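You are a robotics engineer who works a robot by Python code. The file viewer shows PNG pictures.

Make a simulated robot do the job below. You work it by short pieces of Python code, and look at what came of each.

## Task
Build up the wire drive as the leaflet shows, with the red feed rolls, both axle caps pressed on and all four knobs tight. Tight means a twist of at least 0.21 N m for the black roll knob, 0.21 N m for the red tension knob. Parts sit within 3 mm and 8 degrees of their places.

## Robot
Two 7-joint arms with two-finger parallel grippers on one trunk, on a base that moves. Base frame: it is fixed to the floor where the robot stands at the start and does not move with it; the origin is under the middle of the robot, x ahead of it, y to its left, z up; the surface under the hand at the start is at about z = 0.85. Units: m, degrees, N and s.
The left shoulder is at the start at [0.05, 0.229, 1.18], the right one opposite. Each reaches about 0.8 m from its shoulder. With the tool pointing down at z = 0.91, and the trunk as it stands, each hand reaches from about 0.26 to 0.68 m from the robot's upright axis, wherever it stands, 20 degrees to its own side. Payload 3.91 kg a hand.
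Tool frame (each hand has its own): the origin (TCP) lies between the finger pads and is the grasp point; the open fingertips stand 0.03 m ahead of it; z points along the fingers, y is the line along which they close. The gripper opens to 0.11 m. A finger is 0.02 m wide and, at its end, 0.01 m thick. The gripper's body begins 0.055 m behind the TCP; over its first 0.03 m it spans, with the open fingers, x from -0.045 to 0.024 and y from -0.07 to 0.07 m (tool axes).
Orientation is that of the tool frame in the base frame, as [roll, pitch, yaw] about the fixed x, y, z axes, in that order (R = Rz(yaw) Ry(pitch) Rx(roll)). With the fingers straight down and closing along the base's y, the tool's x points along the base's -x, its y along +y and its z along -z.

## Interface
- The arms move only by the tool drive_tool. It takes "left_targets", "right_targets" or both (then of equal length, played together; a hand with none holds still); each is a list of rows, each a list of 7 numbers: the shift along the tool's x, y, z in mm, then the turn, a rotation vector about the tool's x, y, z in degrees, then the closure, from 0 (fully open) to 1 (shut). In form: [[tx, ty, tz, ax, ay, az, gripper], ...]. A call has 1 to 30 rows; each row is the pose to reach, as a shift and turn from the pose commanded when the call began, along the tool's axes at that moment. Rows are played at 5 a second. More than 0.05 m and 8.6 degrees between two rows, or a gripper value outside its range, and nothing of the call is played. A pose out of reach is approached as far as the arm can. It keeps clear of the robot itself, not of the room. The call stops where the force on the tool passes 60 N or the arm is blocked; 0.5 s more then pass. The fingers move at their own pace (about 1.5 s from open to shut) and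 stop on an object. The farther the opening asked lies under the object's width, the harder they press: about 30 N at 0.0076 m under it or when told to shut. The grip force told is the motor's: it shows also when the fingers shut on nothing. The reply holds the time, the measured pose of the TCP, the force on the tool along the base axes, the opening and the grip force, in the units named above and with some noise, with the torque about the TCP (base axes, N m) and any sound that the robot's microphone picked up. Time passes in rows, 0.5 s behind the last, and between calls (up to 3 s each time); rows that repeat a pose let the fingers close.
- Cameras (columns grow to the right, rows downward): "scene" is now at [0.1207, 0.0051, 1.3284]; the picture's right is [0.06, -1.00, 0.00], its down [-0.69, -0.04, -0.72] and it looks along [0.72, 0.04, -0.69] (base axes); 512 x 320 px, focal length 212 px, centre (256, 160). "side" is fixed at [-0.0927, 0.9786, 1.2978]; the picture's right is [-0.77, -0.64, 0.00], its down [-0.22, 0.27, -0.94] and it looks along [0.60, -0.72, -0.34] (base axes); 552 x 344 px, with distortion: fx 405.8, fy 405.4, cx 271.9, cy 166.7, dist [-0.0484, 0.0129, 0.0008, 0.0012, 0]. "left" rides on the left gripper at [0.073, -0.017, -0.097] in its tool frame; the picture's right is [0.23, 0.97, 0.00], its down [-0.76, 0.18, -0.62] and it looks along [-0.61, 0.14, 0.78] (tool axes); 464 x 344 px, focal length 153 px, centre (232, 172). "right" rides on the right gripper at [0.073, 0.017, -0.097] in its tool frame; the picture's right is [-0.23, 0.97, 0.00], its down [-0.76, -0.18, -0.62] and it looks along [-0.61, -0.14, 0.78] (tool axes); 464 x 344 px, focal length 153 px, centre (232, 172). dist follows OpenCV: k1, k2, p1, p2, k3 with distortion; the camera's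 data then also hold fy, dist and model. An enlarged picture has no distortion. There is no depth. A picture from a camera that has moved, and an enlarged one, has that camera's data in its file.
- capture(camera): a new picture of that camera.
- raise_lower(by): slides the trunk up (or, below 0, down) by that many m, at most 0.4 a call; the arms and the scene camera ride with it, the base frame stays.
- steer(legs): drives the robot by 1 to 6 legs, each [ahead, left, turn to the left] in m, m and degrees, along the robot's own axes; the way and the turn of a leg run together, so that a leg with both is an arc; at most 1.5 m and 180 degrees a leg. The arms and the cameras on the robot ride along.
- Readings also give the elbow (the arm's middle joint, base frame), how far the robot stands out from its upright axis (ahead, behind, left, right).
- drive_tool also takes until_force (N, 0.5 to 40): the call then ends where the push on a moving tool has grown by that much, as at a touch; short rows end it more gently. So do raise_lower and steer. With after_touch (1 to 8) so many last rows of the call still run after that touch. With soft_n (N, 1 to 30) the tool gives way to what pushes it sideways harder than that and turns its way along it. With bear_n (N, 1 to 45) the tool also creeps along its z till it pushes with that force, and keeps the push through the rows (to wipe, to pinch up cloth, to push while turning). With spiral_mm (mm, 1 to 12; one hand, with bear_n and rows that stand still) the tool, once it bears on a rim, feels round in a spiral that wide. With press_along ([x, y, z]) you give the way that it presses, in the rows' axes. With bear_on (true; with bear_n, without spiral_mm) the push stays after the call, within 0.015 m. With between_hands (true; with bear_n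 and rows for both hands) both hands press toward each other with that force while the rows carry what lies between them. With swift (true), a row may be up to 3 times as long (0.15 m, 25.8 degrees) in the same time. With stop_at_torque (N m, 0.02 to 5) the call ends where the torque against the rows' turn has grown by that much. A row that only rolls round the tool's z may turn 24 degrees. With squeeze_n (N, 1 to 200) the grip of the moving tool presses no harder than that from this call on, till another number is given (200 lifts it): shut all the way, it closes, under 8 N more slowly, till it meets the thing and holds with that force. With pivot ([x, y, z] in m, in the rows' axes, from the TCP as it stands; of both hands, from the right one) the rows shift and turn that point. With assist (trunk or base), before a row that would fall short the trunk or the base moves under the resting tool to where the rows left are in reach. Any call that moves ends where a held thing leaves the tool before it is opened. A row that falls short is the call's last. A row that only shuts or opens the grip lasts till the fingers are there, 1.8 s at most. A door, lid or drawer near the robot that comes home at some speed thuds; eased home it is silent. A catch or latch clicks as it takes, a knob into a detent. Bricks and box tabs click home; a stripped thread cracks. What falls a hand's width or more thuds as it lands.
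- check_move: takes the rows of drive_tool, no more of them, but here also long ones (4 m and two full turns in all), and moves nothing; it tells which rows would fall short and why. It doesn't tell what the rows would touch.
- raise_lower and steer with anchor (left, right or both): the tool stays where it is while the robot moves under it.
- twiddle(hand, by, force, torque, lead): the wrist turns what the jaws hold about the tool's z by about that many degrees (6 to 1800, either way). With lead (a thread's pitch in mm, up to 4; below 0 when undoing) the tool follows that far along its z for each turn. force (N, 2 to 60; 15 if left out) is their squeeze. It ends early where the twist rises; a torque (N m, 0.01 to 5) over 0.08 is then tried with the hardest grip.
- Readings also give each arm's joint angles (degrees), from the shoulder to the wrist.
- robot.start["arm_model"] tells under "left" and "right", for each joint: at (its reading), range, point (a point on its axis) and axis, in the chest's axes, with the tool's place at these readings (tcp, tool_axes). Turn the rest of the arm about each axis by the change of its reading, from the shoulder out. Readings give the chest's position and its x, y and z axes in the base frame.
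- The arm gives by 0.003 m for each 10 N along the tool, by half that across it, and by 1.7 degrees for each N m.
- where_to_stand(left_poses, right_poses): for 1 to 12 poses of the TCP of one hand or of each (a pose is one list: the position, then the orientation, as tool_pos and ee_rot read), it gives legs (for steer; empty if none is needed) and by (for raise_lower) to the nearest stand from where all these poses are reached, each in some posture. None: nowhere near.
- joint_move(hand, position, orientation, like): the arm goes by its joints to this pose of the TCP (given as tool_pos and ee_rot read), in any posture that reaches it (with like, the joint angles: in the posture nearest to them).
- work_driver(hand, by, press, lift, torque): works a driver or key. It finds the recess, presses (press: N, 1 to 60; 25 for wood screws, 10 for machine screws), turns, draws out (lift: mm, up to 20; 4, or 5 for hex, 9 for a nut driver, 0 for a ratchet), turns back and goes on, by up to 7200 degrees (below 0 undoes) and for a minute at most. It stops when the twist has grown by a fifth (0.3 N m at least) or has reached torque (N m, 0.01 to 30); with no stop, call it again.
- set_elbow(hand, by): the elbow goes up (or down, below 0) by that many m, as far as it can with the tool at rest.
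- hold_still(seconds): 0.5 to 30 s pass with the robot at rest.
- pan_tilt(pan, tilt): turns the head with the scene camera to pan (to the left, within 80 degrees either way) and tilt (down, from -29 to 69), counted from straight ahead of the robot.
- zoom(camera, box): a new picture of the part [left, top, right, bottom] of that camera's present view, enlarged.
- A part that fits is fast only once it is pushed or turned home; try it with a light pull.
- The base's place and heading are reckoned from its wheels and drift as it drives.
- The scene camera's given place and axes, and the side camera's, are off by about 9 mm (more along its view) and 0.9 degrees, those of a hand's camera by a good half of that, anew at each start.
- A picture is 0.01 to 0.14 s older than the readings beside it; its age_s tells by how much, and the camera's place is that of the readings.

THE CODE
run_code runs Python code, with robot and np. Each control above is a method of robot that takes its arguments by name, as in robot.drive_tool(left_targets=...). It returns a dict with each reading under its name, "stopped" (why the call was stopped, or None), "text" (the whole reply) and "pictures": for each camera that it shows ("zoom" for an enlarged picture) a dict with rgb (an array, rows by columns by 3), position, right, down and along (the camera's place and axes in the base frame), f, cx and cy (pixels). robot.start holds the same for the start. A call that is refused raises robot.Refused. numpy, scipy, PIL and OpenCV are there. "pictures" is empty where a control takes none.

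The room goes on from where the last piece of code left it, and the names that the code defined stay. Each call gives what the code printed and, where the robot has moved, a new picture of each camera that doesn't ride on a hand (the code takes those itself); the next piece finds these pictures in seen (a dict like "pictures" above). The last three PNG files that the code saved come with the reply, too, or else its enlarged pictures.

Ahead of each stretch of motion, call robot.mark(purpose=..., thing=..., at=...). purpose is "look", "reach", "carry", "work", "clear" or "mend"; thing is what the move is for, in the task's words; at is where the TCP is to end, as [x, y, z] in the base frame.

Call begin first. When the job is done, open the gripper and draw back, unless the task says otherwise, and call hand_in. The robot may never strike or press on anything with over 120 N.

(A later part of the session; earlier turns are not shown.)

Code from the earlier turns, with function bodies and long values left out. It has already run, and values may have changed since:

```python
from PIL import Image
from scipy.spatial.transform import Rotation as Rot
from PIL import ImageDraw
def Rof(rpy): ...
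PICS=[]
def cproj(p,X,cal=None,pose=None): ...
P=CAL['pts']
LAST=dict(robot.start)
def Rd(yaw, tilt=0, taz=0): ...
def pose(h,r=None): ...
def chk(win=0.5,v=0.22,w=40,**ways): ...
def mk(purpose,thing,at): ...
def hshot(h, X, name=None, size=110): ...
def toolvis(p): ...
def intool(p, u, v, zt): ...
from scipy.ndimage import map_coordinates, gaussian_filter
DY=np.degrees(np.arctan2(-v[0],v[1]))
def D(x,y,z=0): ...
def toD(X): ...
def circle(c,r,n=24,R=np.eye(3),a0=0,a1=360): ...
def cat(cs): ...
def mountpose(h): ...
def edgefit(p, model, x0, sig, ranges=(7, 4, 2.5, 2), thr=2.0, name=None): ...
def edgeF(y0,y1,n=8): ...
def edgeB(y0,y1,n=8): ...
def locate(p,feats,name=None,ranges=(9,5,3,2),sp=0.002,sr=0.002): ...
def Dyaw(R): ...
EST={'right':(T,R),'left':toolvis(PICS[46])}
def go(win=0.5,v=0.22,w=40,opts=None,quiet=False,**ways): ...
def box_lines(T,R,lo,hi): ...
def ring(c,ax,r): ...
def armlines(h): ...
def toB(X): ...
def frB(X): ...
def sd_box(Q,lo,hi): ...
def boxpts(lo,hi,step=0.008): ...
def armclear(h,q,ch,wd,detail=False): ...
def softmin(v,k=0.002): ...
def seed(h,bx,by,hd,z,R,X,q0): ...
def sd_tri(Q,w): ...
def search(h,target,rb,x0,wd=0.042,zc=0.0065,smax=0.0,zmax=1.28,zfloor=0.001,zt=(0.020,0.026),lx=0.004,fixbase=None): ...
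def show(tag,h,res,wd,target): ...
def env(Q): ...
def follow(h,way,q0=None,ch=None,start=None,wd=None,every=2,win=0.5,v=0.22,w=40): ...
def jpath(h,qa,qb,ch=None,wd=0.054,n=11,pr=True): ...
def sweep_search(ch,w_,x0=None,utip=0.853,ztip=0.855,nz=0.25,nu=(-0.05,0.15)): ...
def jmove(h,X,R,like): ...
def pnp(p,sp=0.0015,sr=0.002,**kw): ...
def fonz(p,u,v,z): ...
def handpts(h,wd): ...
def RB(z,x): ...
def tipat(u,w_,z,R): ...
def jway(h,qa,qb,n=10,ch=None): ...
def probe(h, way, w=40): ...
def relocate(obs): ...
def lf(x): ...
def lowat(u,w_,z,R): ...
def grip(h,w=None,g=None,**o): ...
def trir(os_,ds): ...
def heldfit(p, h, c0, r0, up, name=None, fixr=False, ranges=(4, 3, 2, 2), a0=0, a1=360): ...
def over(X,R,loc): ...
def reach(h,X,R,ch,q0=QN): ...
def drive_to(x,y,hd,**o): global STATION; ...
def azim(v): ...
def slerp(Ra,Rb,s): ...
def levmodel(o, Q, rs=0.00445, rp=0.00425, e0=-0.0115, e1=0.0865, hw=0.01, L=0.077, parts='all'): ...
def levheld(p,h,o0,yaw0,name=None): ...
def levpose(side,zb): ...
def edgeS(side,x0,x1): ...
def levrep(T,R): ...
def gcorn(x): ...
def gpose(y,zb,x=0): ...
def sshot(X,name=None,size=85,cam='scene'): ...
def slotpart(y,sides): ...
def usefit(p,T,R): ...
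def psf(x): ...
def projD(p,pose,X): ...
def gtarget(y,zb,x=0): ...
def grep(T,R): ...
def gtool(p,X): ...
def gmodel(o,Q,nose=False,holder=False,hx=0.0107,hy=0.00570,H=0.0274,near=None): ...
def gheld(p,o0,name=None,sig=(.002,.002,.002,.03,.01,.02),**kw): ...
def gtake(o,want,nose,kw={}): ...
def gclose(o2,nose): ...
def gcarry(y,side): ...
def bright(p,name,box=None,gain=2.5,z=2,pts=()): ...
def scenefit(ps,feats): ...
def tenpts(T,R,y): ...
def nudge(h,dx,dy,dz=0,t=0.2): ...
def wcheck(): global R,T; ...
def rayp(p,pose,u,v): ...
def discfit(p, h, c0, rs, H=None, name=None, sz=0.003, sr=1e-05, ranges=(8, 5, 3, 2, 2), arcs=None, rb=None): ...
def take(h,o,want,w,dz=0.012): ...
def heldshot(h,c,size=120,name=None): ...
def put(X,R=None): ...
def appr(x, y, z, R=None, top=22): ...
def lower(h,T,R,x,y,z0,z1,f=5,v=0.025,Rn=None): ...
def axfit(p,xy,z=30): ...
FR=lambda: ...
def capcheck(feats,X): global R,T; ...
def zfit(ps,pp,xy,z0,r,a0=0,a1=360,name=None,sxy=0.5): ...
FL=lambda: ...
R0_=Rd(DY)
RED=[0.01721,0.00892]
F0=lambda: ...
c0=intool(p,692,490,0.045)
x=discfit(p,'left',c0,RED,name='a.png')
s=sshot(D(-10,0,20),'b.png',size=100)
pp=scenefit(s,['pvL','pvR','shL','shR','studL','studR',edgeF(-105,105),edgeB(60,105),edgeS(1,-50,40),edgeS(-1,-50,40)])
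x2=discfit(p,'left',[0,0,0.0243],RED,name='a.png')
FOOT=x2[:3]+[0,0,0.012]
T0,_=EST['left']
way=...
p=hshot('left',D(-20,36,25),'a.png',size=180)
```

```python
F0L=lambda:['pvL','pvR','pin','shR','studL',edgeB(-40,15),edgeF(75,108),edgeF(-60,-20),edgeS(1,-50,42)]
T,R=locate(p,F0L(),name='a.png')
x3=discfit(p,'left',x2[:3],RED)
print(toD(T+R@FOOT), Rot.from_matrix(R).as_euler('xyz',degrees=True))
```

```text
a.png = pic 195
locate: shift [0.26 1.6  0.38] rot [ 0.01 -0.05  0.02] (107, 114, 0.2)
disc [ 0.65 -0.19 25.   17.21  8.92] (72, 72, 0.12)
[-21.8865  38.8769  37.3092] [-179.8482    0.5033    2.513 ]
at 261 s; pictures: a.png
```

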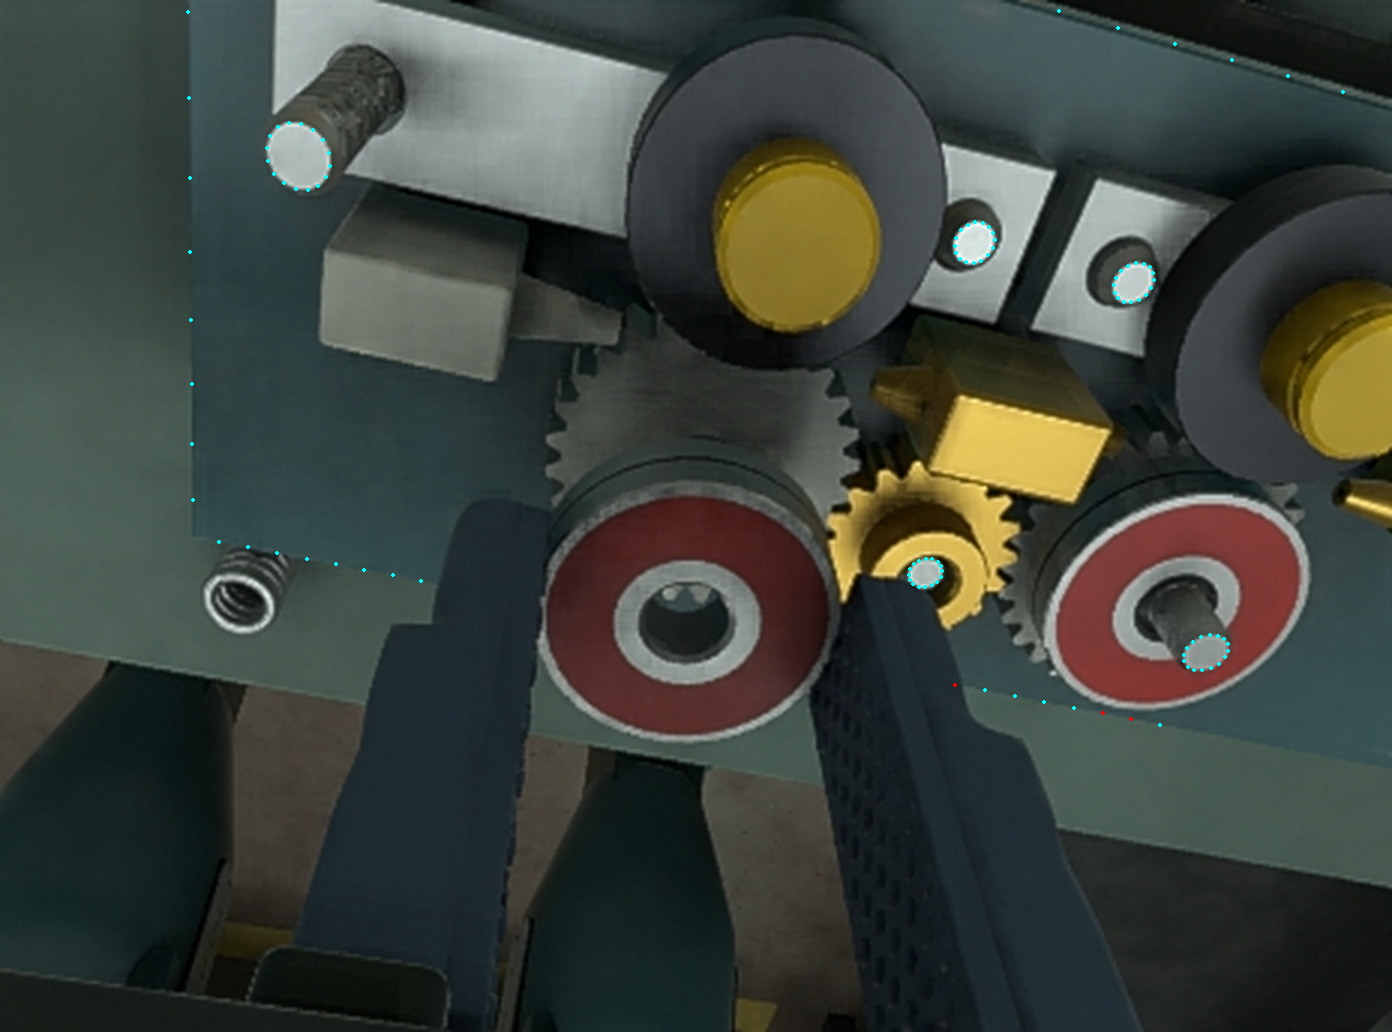

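```python
FOOT=x3[:3]+[0,0,0.012]
r=lower('left',T,R,-20.2,36.1,36,13.6,f=5,Rn=R0_)
p=hshot('left',D(-20,36,25),'a.png',size=180)
T,R=locate(p,F0L())
print(toD(T+R@FOOT), Rot.from_matrix(R).as_euler('xyz',degrees=True))
```

```text
left reading - command [ 1.1 -1.4  0.7] 
t 263.1 stopped: None
  left [509.6 -72.3 963.9] [-179.8   -0.4    2.3] F [1.0, 2.5, 0.8] M [0.07, -0.06, -0.04] w 0.0366 gf 30.4 q [70.1, 7.7, -87.4, 88.2, -110.0, 89.5, 83.0] elb [0.4431, 0.2115, 1.1625]
  * left joints allow a turn about the tool's z of : [250.0, -110.0]
  * stops so far : 1
a.png = pic 196 left f 394.6
locate: shift [-0.78  1.9   0.88] rot [ 0.03  0.01 -0.01] (84, 114, 0.17)
[-19.5871  35.9697  14.7935] [-179.7385   -0.2595    2.5529]
at 263 s; pictures: scene, side, a.png
```

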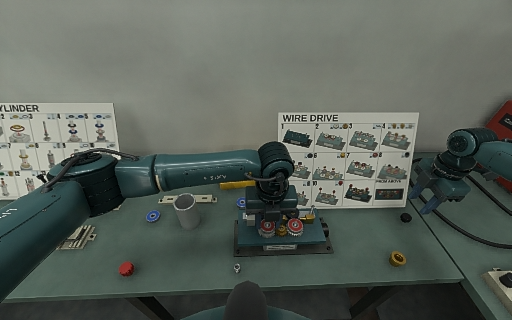

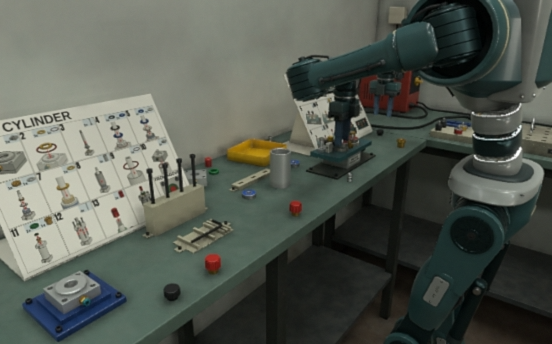

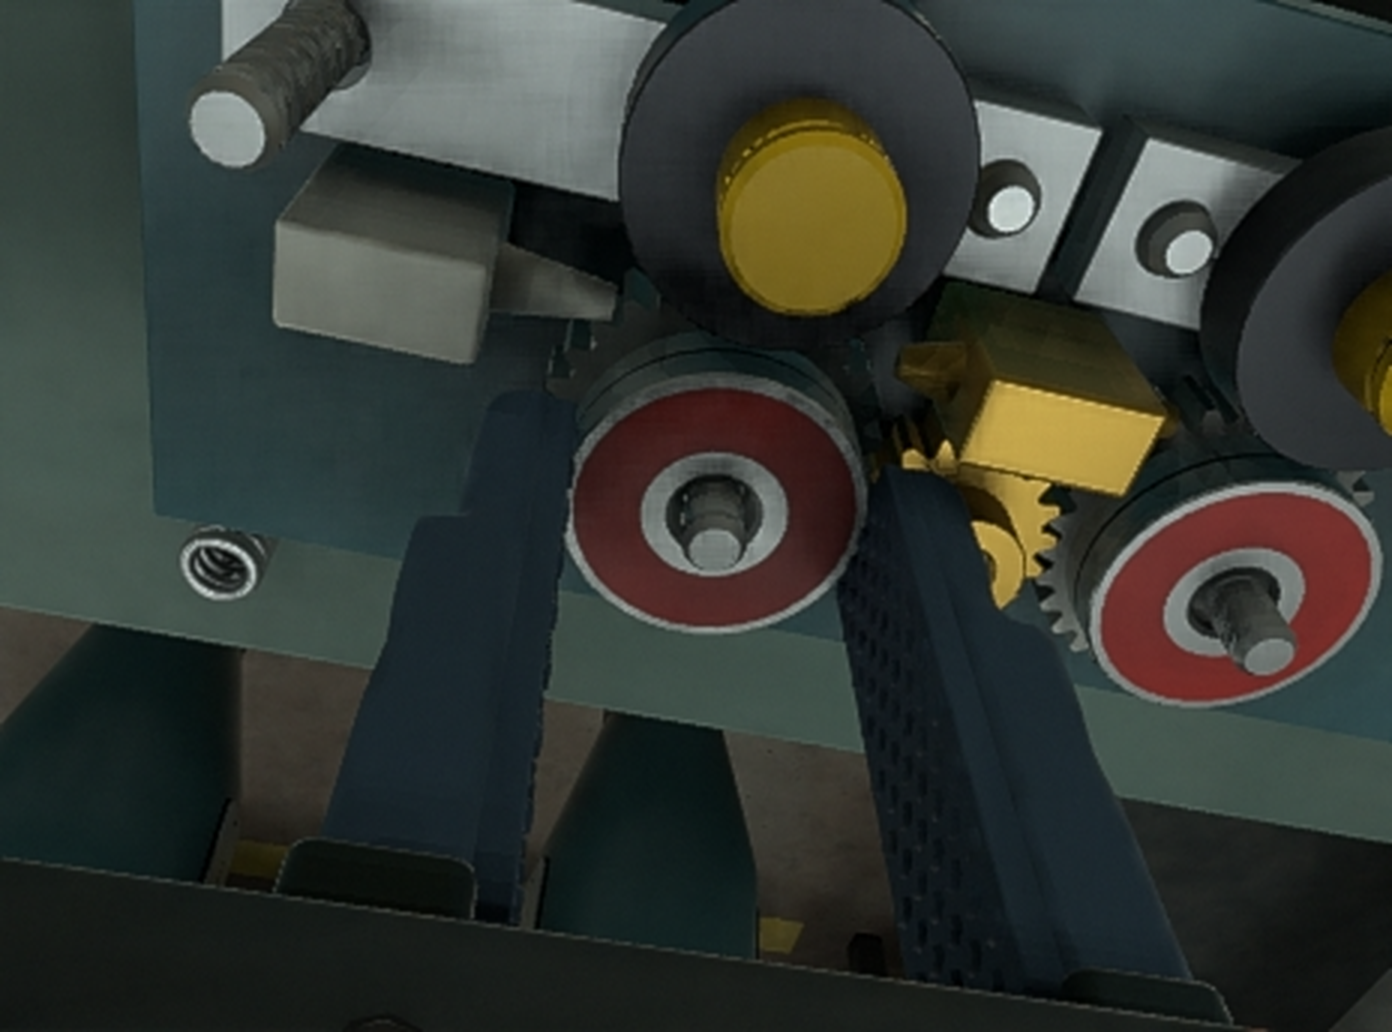

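```python
EST['left']=(T,R)
r=go(win=0.0001,quiet=True,left=[dict(d=[0,0,-0.002],t=0.199)])
mk('clear','red feed roll',T+[0,0,0.04])
r=grip('left',w=0.045)
p=hshot('left',D(-20,36,25),'a.png',size=180)
T,R=locate(p,F0L())
x=discfit(p,'left',[0.0005,0,0.028],RED)
print('roll top',toD(T+R@x[:3]))
pr=hshot('right',P['bk2'],'b.png',size=110)
s2=sshot(P['bk1'],'c.png',size=120,cam='side')
```

```text
left width 0.0455 force 0.1 F [-0.2, -0.3, -0.1] t 264.3 None
a.png = pic 197 left f 394.4
locate: shift [0.19 0.21 1.44] rot [ 0.05 -0.03  0.11] (82, 114, 0.18)
disc [ 1.45 -0.3  25.66 17.21  8.92] (71, 72, 0.12)
roll top [-19.314   36.1676  23.7175]
b.png = pic 198 right f 645.3
c.png = pic 199 side f 1827.9
at 264 s; pictures: scene, side, a.png, b.png, c.png
```

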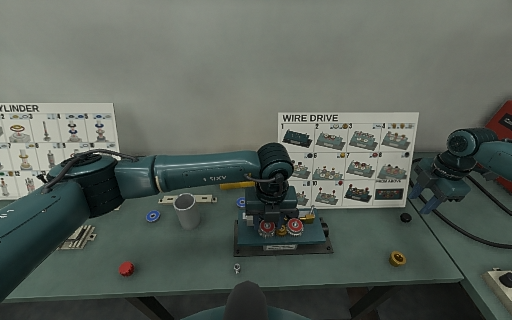

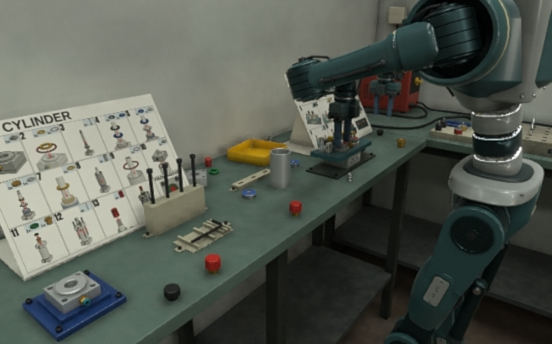

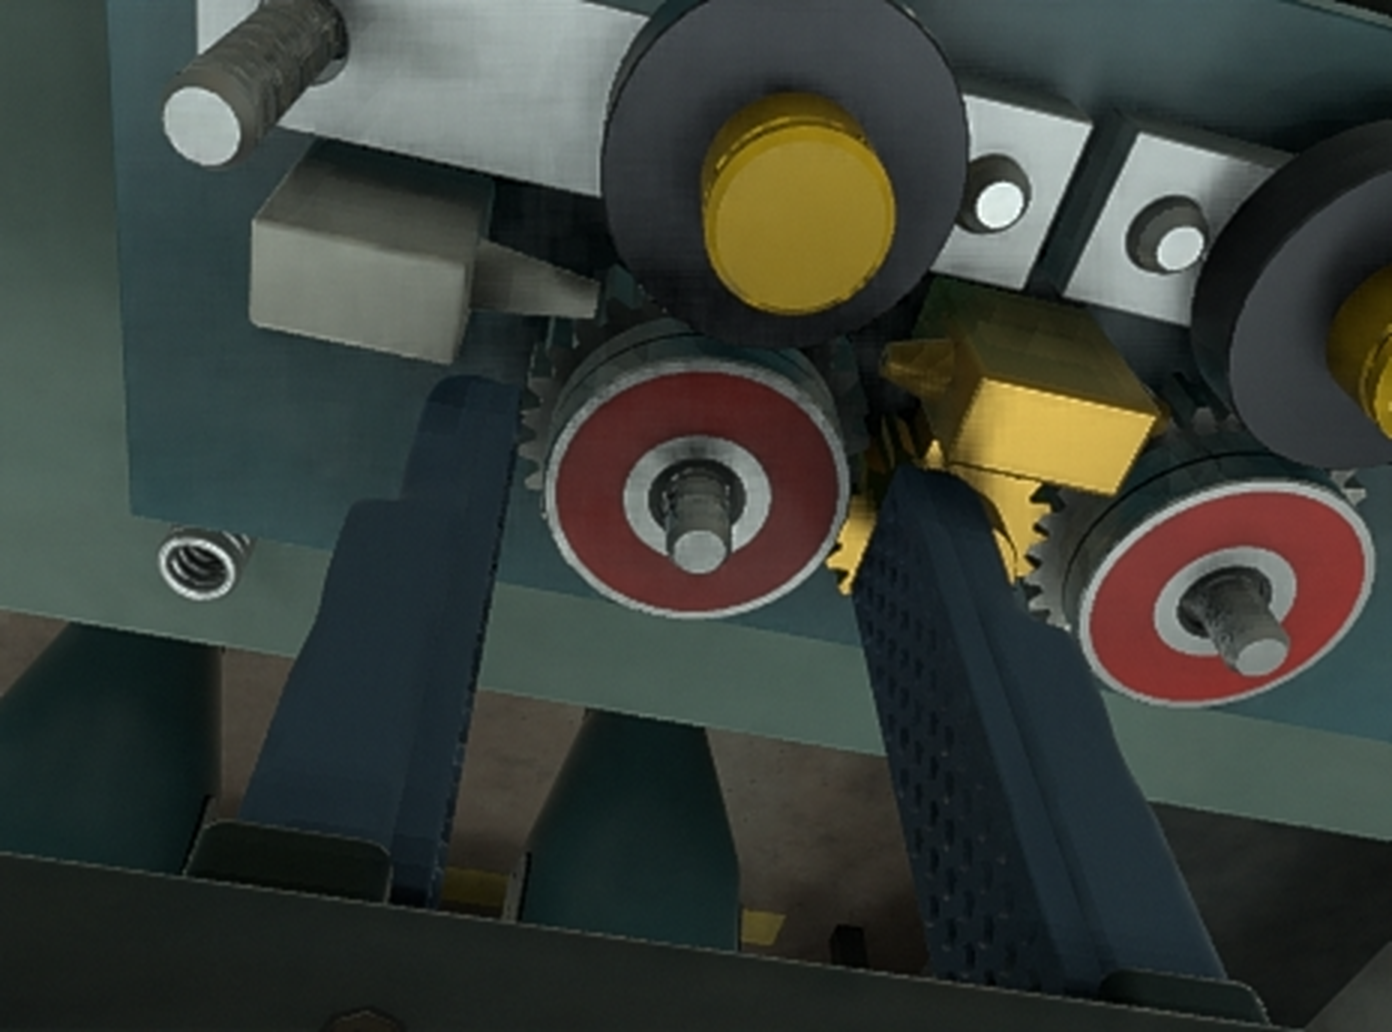

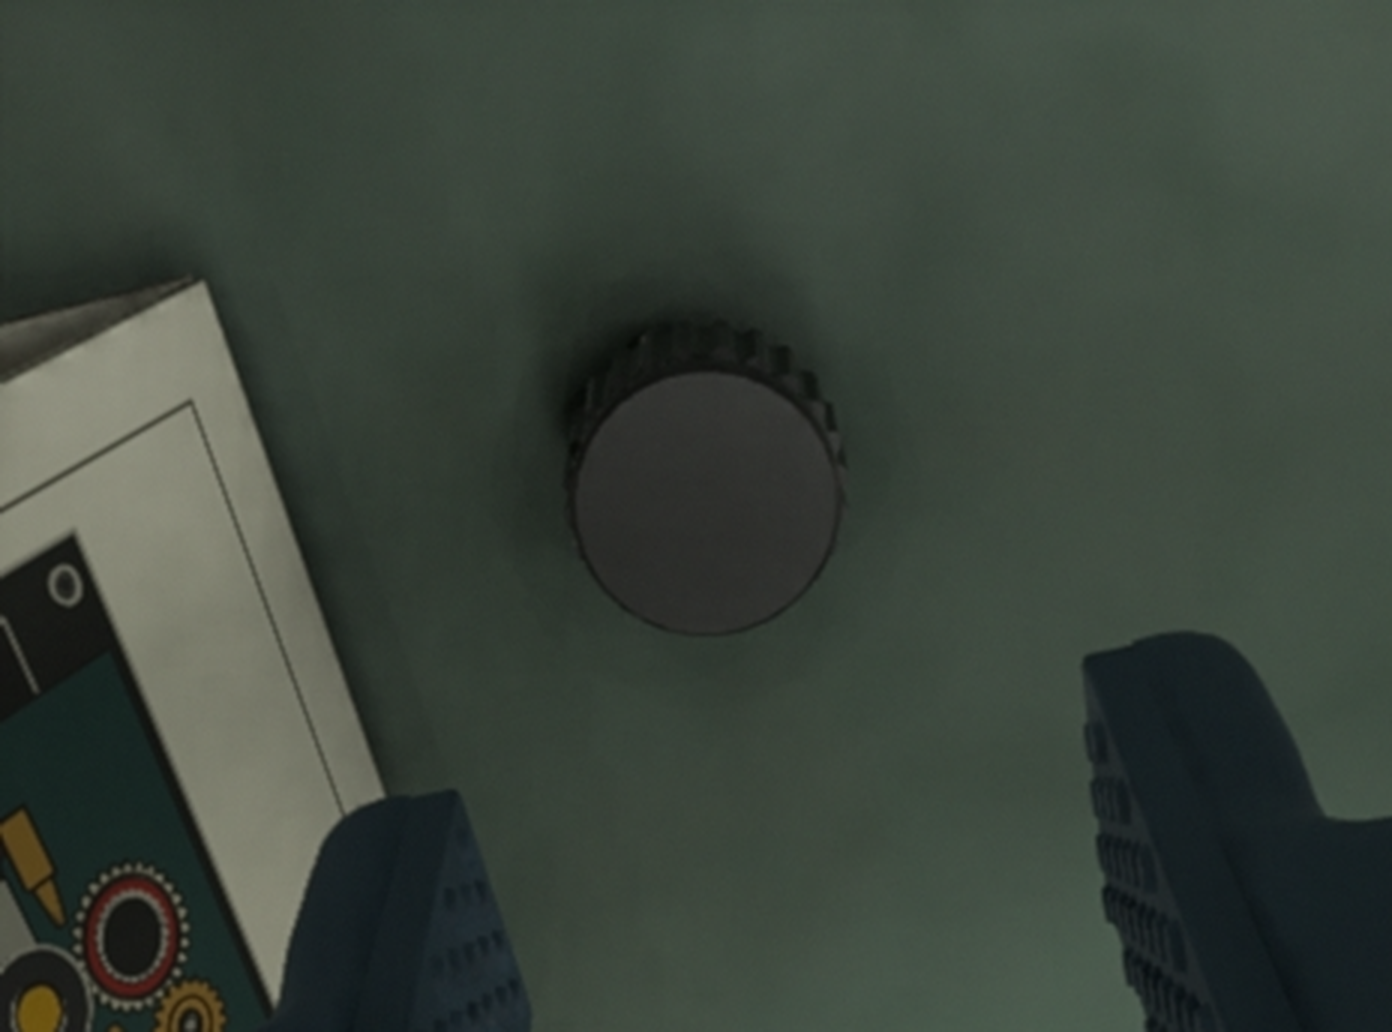

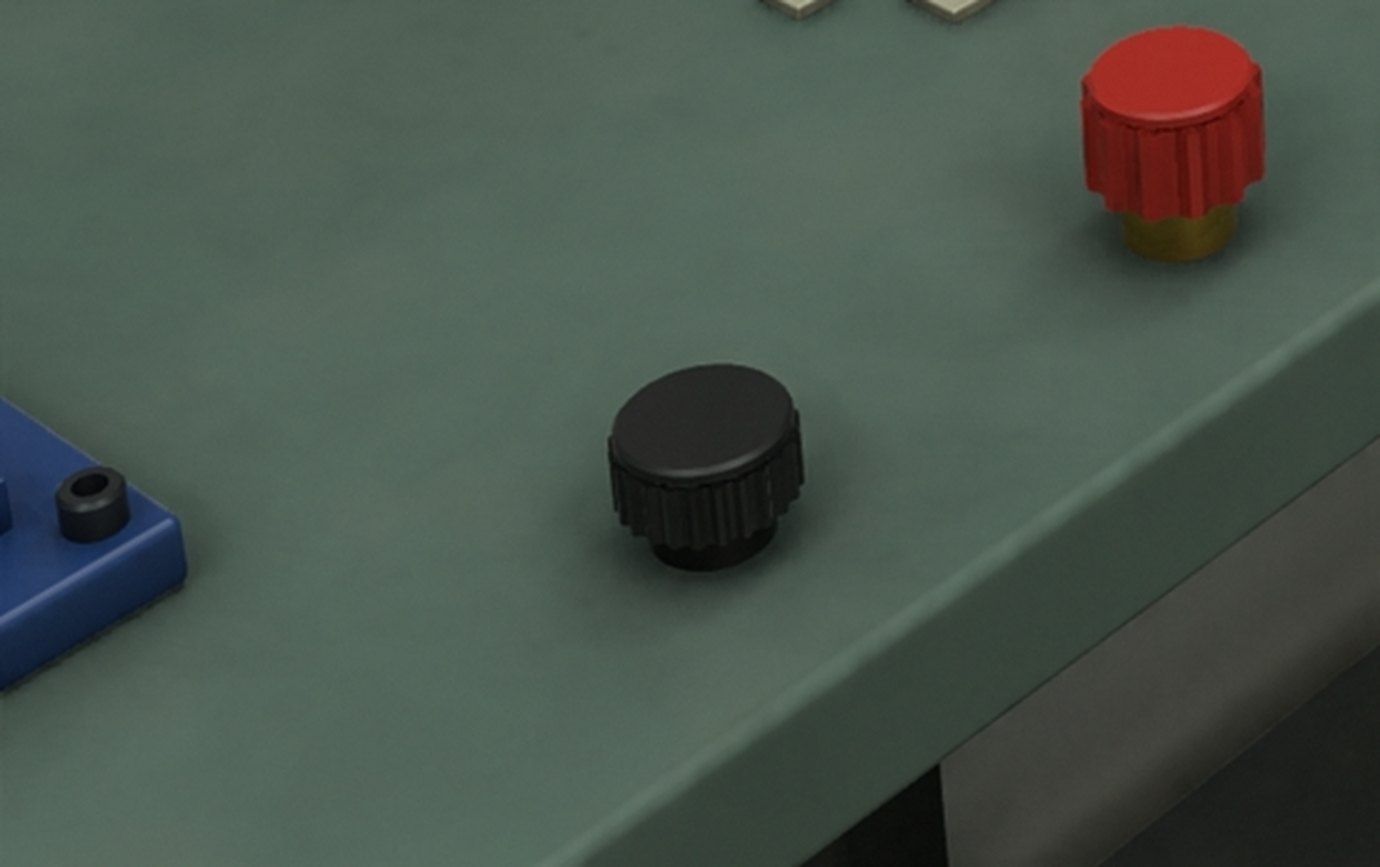

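```python
Tr,Rr=pose('right'); print(Tr,EST['right'][0])
zt=Tr[2]-0.871
c0=intool(pr,707,502,zt); print(c0)
xr=discfit(pr,'right',c0,[0.0125],name='b.png',sz=0.0005,sr=0.002)
print(Tr+Rr@xr[:3])
EST['left']=(T,R)
X=P['bk1']; Ra=Rd(10)
wl=[dict(p=T+[0,0,0.04],v=0.12),dict(p=np.array([0.48,0.02,1.025]),w=0.05),dict(p=np.array([0.42,0.45,0.99]),R=Ra),dict(p=np.array([X[0]-0.003,X[1]-0.02,0.945])),dict(p=np.array([X[0]-0.001,X[1]-0.002,X[2]+0.024+0.02]),v=0.12)]
chk(left=wl)
print(LAST['right_joint angles'],[ (k,LAST[k]) for k in LAST if 'allow' in k])
```

```text
[ 0.5767 -0.5003  0.9632] [ 0.578 -0.503  0.965]
[ 0.0046 -0.0048  0.0922]
b.png = pic 198
disc [ 3.76 -5.05 92.19 12.74] (36, 36, 0.29)
[ 0.5817 -0.504   0.871 ]
23 rows: every row is in reach
[58.5, 62.9, -64.9, 74.8, 77.5, -83.2, -82.9] [("left joints allow a turn about the tool's z of", [250.0, -110.0])]
at 264 s; pictures: scene, side, b.png
```

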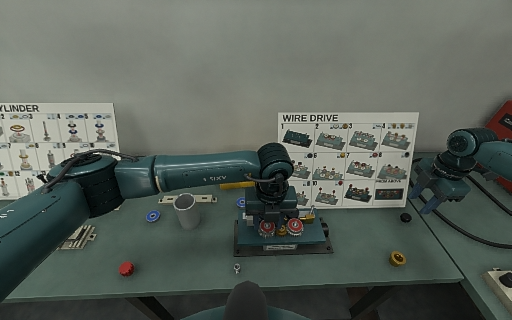

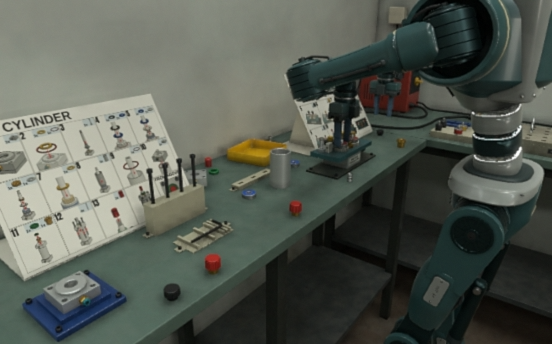

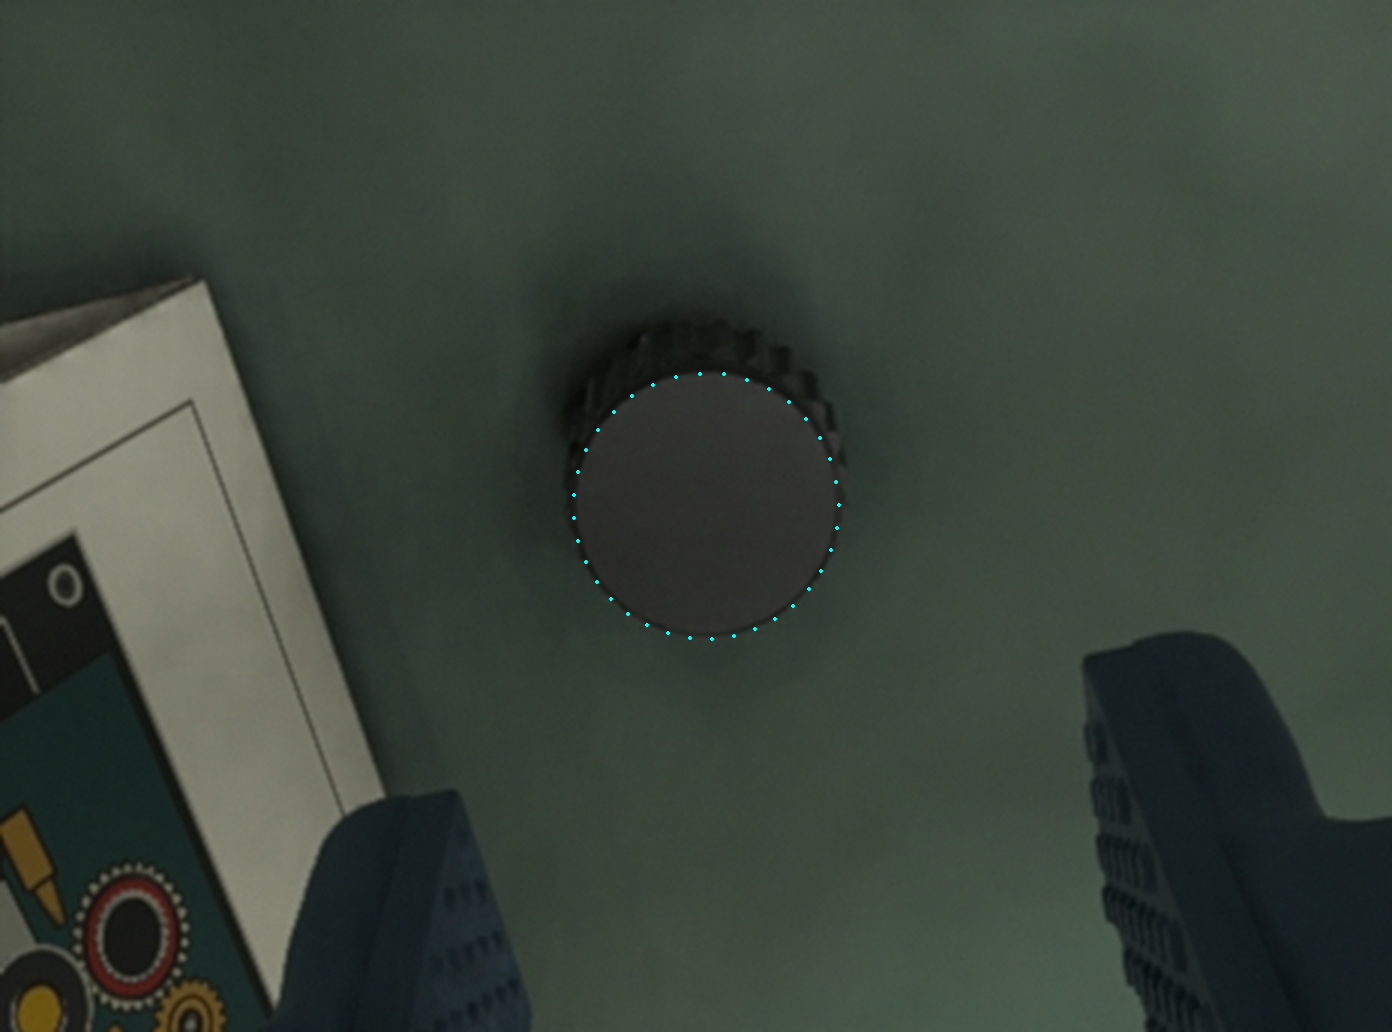

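```python
Te,Re=EST['right']
Gr=Te+Re@(xr[:3]-[0,0,0.024+0.018])
wr=[dict(p=Te,t=3.0),dict(p=Gr+[-0.0005,0,0],v=0.06)]
mk('reach','black roll knob',[X[0],X[1],X[2]+0.024])
r=go(left=wl,right=wr)
p=hshot('left',P['bk1'],'a.png',size=90)
pr=hshot('right',P['bk2'],'b.png',size=90)
s=sshot(D(-10,0,20),'c.png',size=100)
```

```text
left reading - command [ 4.  -2.7 -4.7] (took the reading)
right reading - command [-0.1  5.  -1.5] 
t 269.0 stopped: None
  left [406.5 649.4 910.4] [179.8  -0.2   9.8] F [-0.6, 0.5, 0.4] M [0.01, -0.02, 0.0] w 0.0506 gf 0.0 q [52.4, 86.7, -84.7, 61.8, -75.0, 60.8, -18.7] elb [0.1842, 0.5015, 1.2416]
  right [ 582.4 -501.7  913.3] [179.9  -0.1 -88. ] F [0.3, 0.2, -0.2] M [-0.02, 0.0, -0.01] w 0.0423 gf 0.0 q [54.9, 59.3, -65.6, 68.6, 76.1, -78.0, -85.5] elb [0.285, -0.5223, 1.1706]
  * left joints allow a turn about the tool's z of : [150.0, -190.0]
  * right joints allow a turn about the tool's z of : [260.0, -80.0]
  * stops so far : 1
a.png = pic 200 left f 788.2
b.png = pic 201 right f 789.1
c.png = pic 202 scene f 1084.6
at 269 s; pictures: scene, side, a.png, b.png, c.png
```

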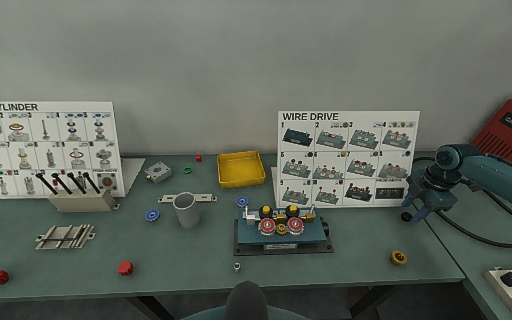

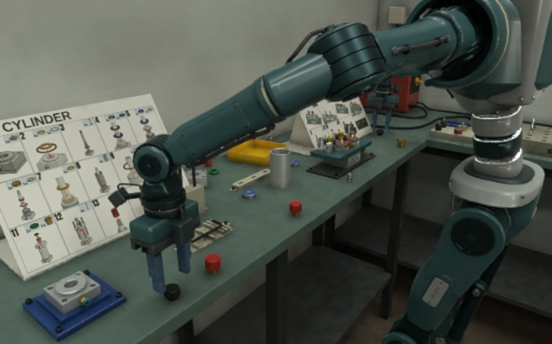

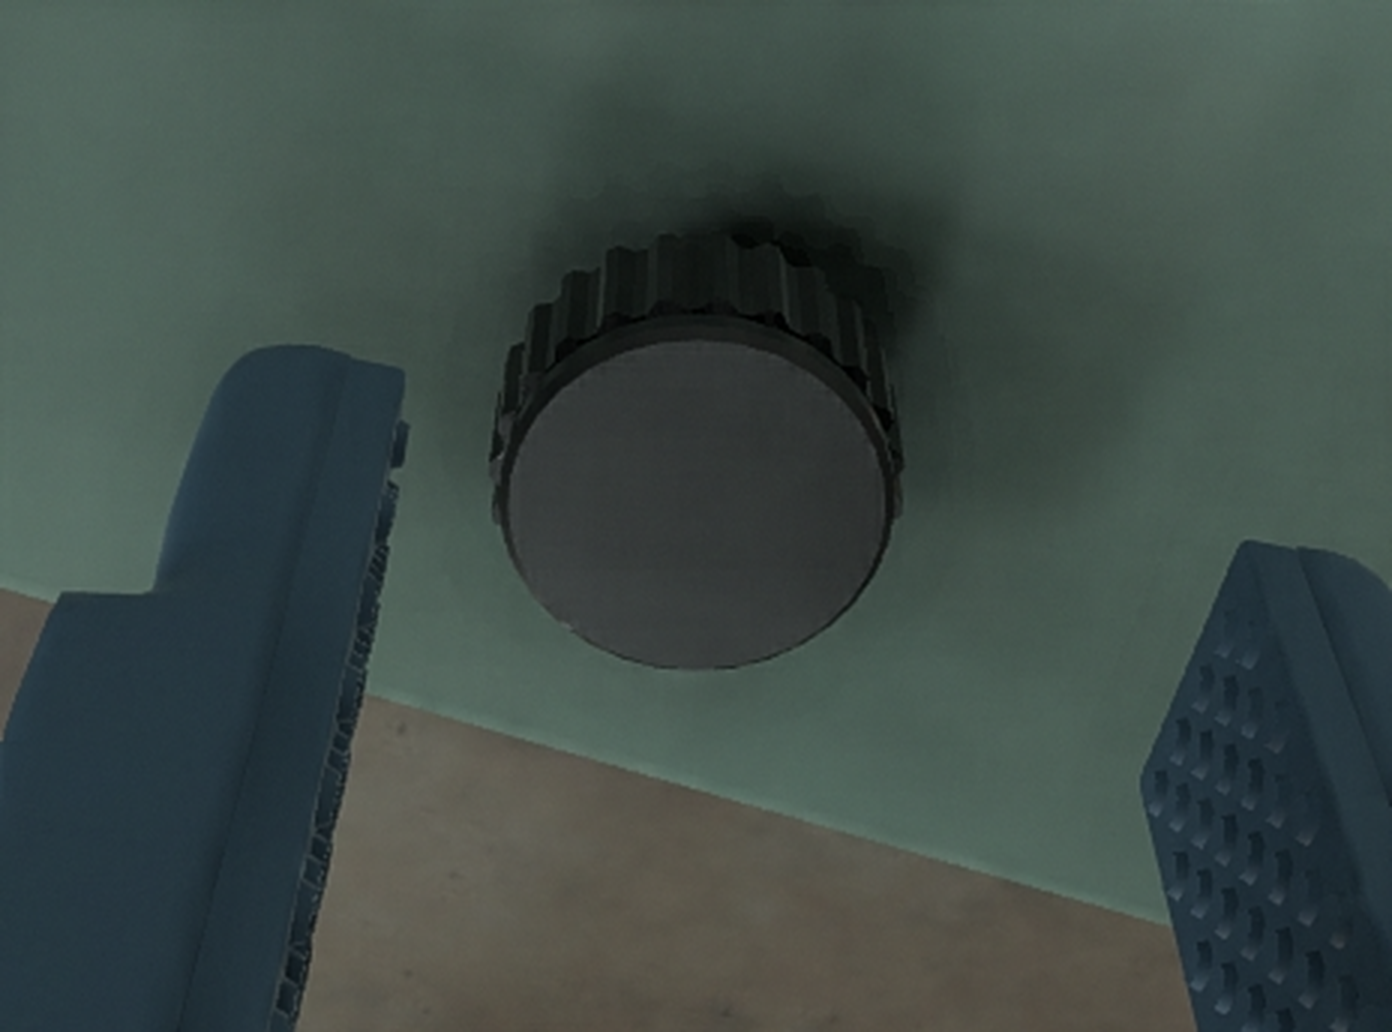

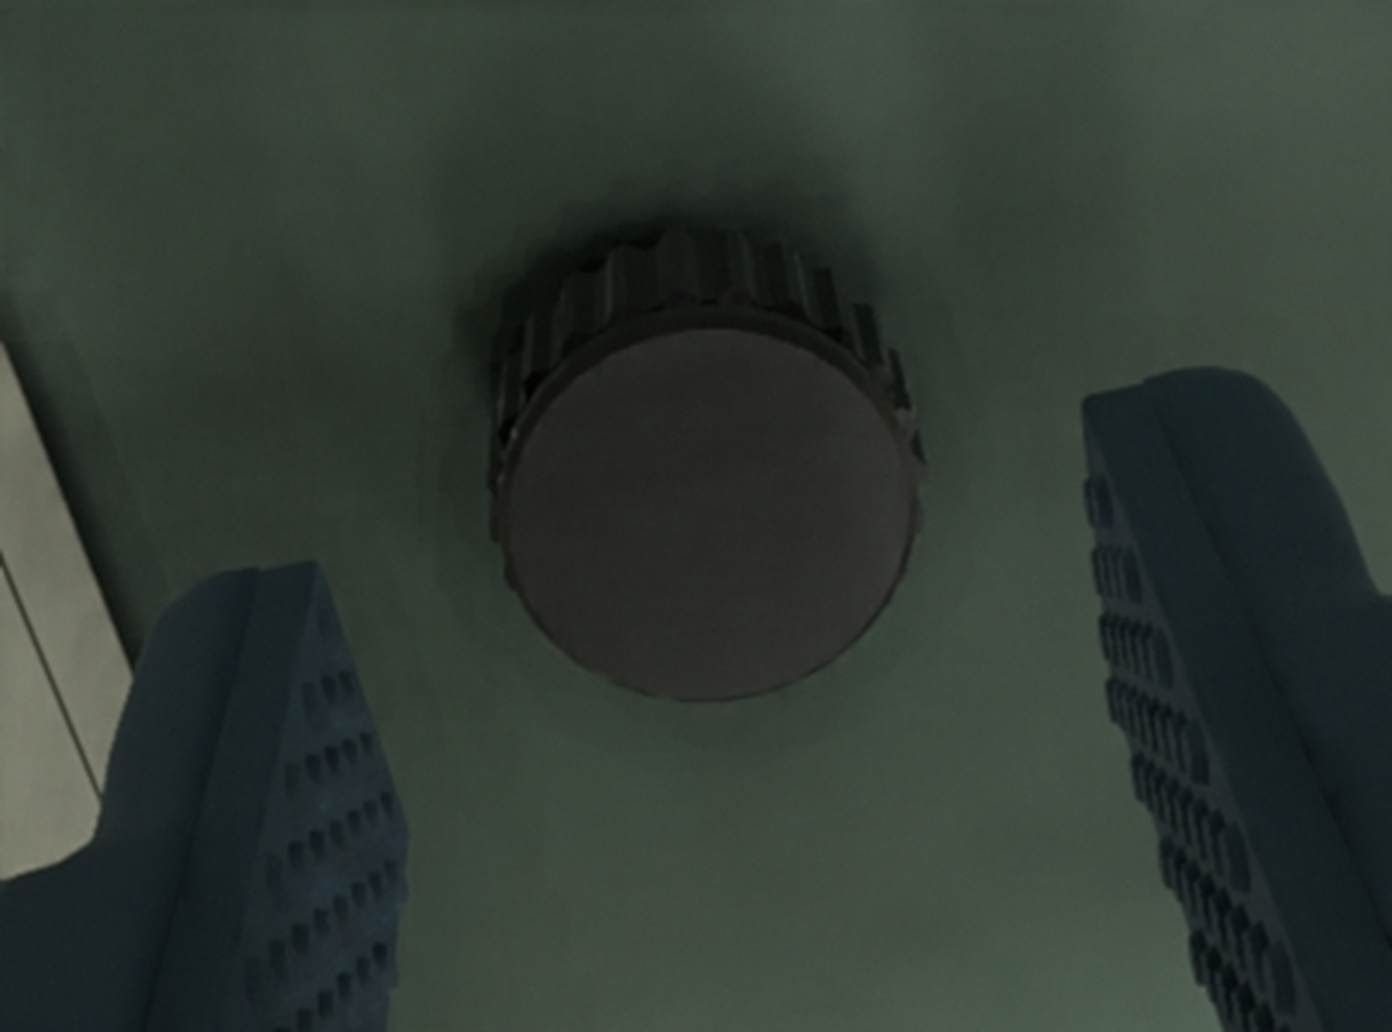

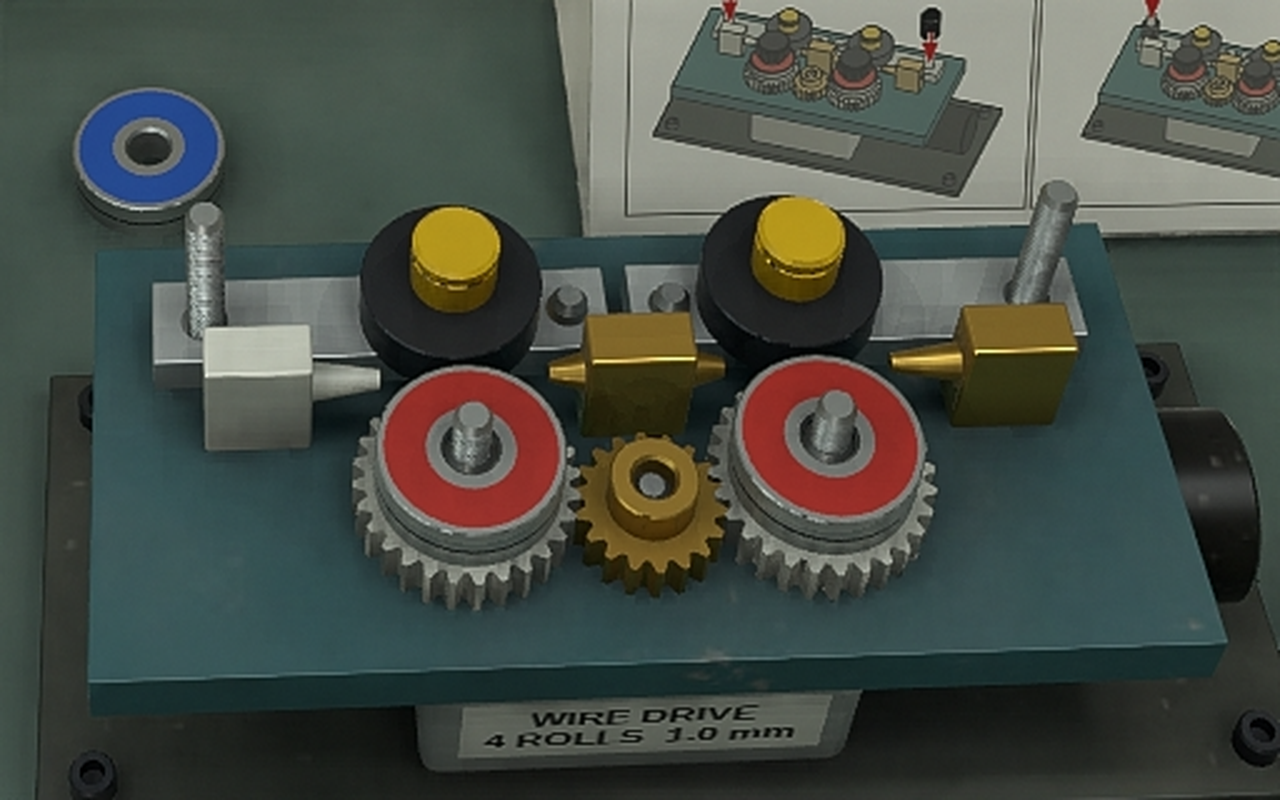

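```python
pp=scenefit(s,['pvL','pvR','shL','shR','studL','studR',edgeF(-105,105),edgeB(60,105),edgeS(1,-50,40),edgeS(-1,-50,40)])
print(zfit(s,pp,(-20,-36),22,17.21),zfit(s,pp,(-20,36),22,17.21))
```

```text
scene fit (130, 132, 0.18)
(array([-20.12, -35.91,  21.83]), (24, 24, 0.33)) (array([-20.01,  35.68,  23.94]), (23, 24, 1.08))
at 269 s; pictures: none, as the robot has not moved
```

```python
def ringfit(ps,pp,xy,z0,rs,name=None,sxy=0.3):
    x,inf=edgefit(ps,lambda x:(*cat([circle(D(*x),r/1000,24,Rof([0,0,DY])) for r in rs]),pp),[*xy,z0],[sxy,2,3],ranges=(2,1.5,1.5),name=name);return x.round(2),inf
print(ringfit(s,pp,(-20,-36),22,[17.21,8.92]),ringfit(s,pp,(-20,36),22,[17.21,8.92],name='a.png'))
s2=sshot(D(-20,0,20),'b.png',size=70,cam='side')
def knobfit(p,h,c0,r0,sz=0.003,sr=1e-5,name=None,sign=-1):
    # bright top -> dark rim, going outward
    img=gaussian_filter(np.asarray(p['rgb']).astype(float)[...,0],0.8); x=np.array([*c0,r0]);x0=x.copy();sig=np.array([.005,.005,sz,sr]);ps=mountpose(h)
    for rg in (9,5,3):
        X,Tn=circle(x[:3],x[3],48); uv=cproj(p,X,pose=ps); t=cproj(p,X+Tn*1e-4,pose=ps)-uv; t/=np.linalg.norm(t,axis=1)[:,None]; n=np.c_[-t[:,1],t[:,0]]
        n*=np.sign(((uv-uv.mean(0))*n).sum(1))[:,None]
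        ss=np.arange(-rg-1,rg+1.01,0.25); g=0
        for o in(-2,-1,0,1,2):
            q=uv[:,None]+n[:,None]*ss[None,:,None]+t[:,None]*o*0.7; g=g+map_coordinates(img,[q[...,1]-.5,q[...,0]-.5],order=1)/5
        gr=sign*(g[:,4:]-g[:,:-4]); ss=ss[2:-2]; k=(gr*np.exp(-0.5*(ss/rg)**2)).argmax(1); b=gr[np.arange(48),k]; ok=b>1.5; tg=uv+n*ss[k][:,None]
        f=lambda x:np.concatenate([((cproj(p,circle(x[:3],x[3],48)[0],pose=ps)-tg)*n).sum(1)[ok]/0.5,(x-x0)/sig])
        from scipy.optimize import least_squares
        x=least_squares(f,x,loss='cauchy',x_scale=1e-3).x
    print('knob',(x*1000).round(2),ok.sum(),np.median(np.abs(f(x)[:-4])*0.5).round(2))
    if name:
        sc=p['scale'];im=Image.fromarray(np.clip(np.asarray(p['rgb']).astype(float)*2,0,255).astype(np.uint8)); im=im.resize((int(im.width*sc),int(im.height*sc)),Image.LANCZOS); d=ImageDraw.Draw(im)
        for (u,v),o in zip(cproj(p,circle(x[:3],x[3],48)[0],pose=ps)*sc,ok): d.ellipse([u-1.5,v-1.5,u+1.5,v+1.5],fill=(0,255,255) if o else (255,0,0))
        im.save(name)
    return x
for zz in (0.042,0.046):
    knobfit(p,'left',intool(p,697,503,zz),0.012,sz=1e-5,sr=0.002); knobfit(pr,'right',intool(pr,710,514,zz),0.012,sz=1e-5,sr=0.002,name='c.png')
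knobfit(PICS[198] if 'PICS' in globals() else pr,'right',intool(PICS[198],707,502,0.093),0.012,sz=1e-5,sr=0.002)
```

```text
a.png = pic 202
(array([-20.06, -35.96,  21.75]), (48, 48, 0.29)) (array([-20.05,  35.89,  21.81]), (47, 48, 0.31))
b.png = pic 203 side f 3182.8
knob [-2.97 -5.75 42.   12.6 ] 42 0.13
knob [ 1.07 -0.3  42.   12.42] 41 0.19
knob [-5.29 -5.25 46.   12.96] 42 0.21
knob [-0.85 -0.56 46.   12.79] 41 0.07
knob [ 3.93 -5.04 93.   12.44] 48 0.01
at 269 s; pictures: a.png, b.png, c.png
```

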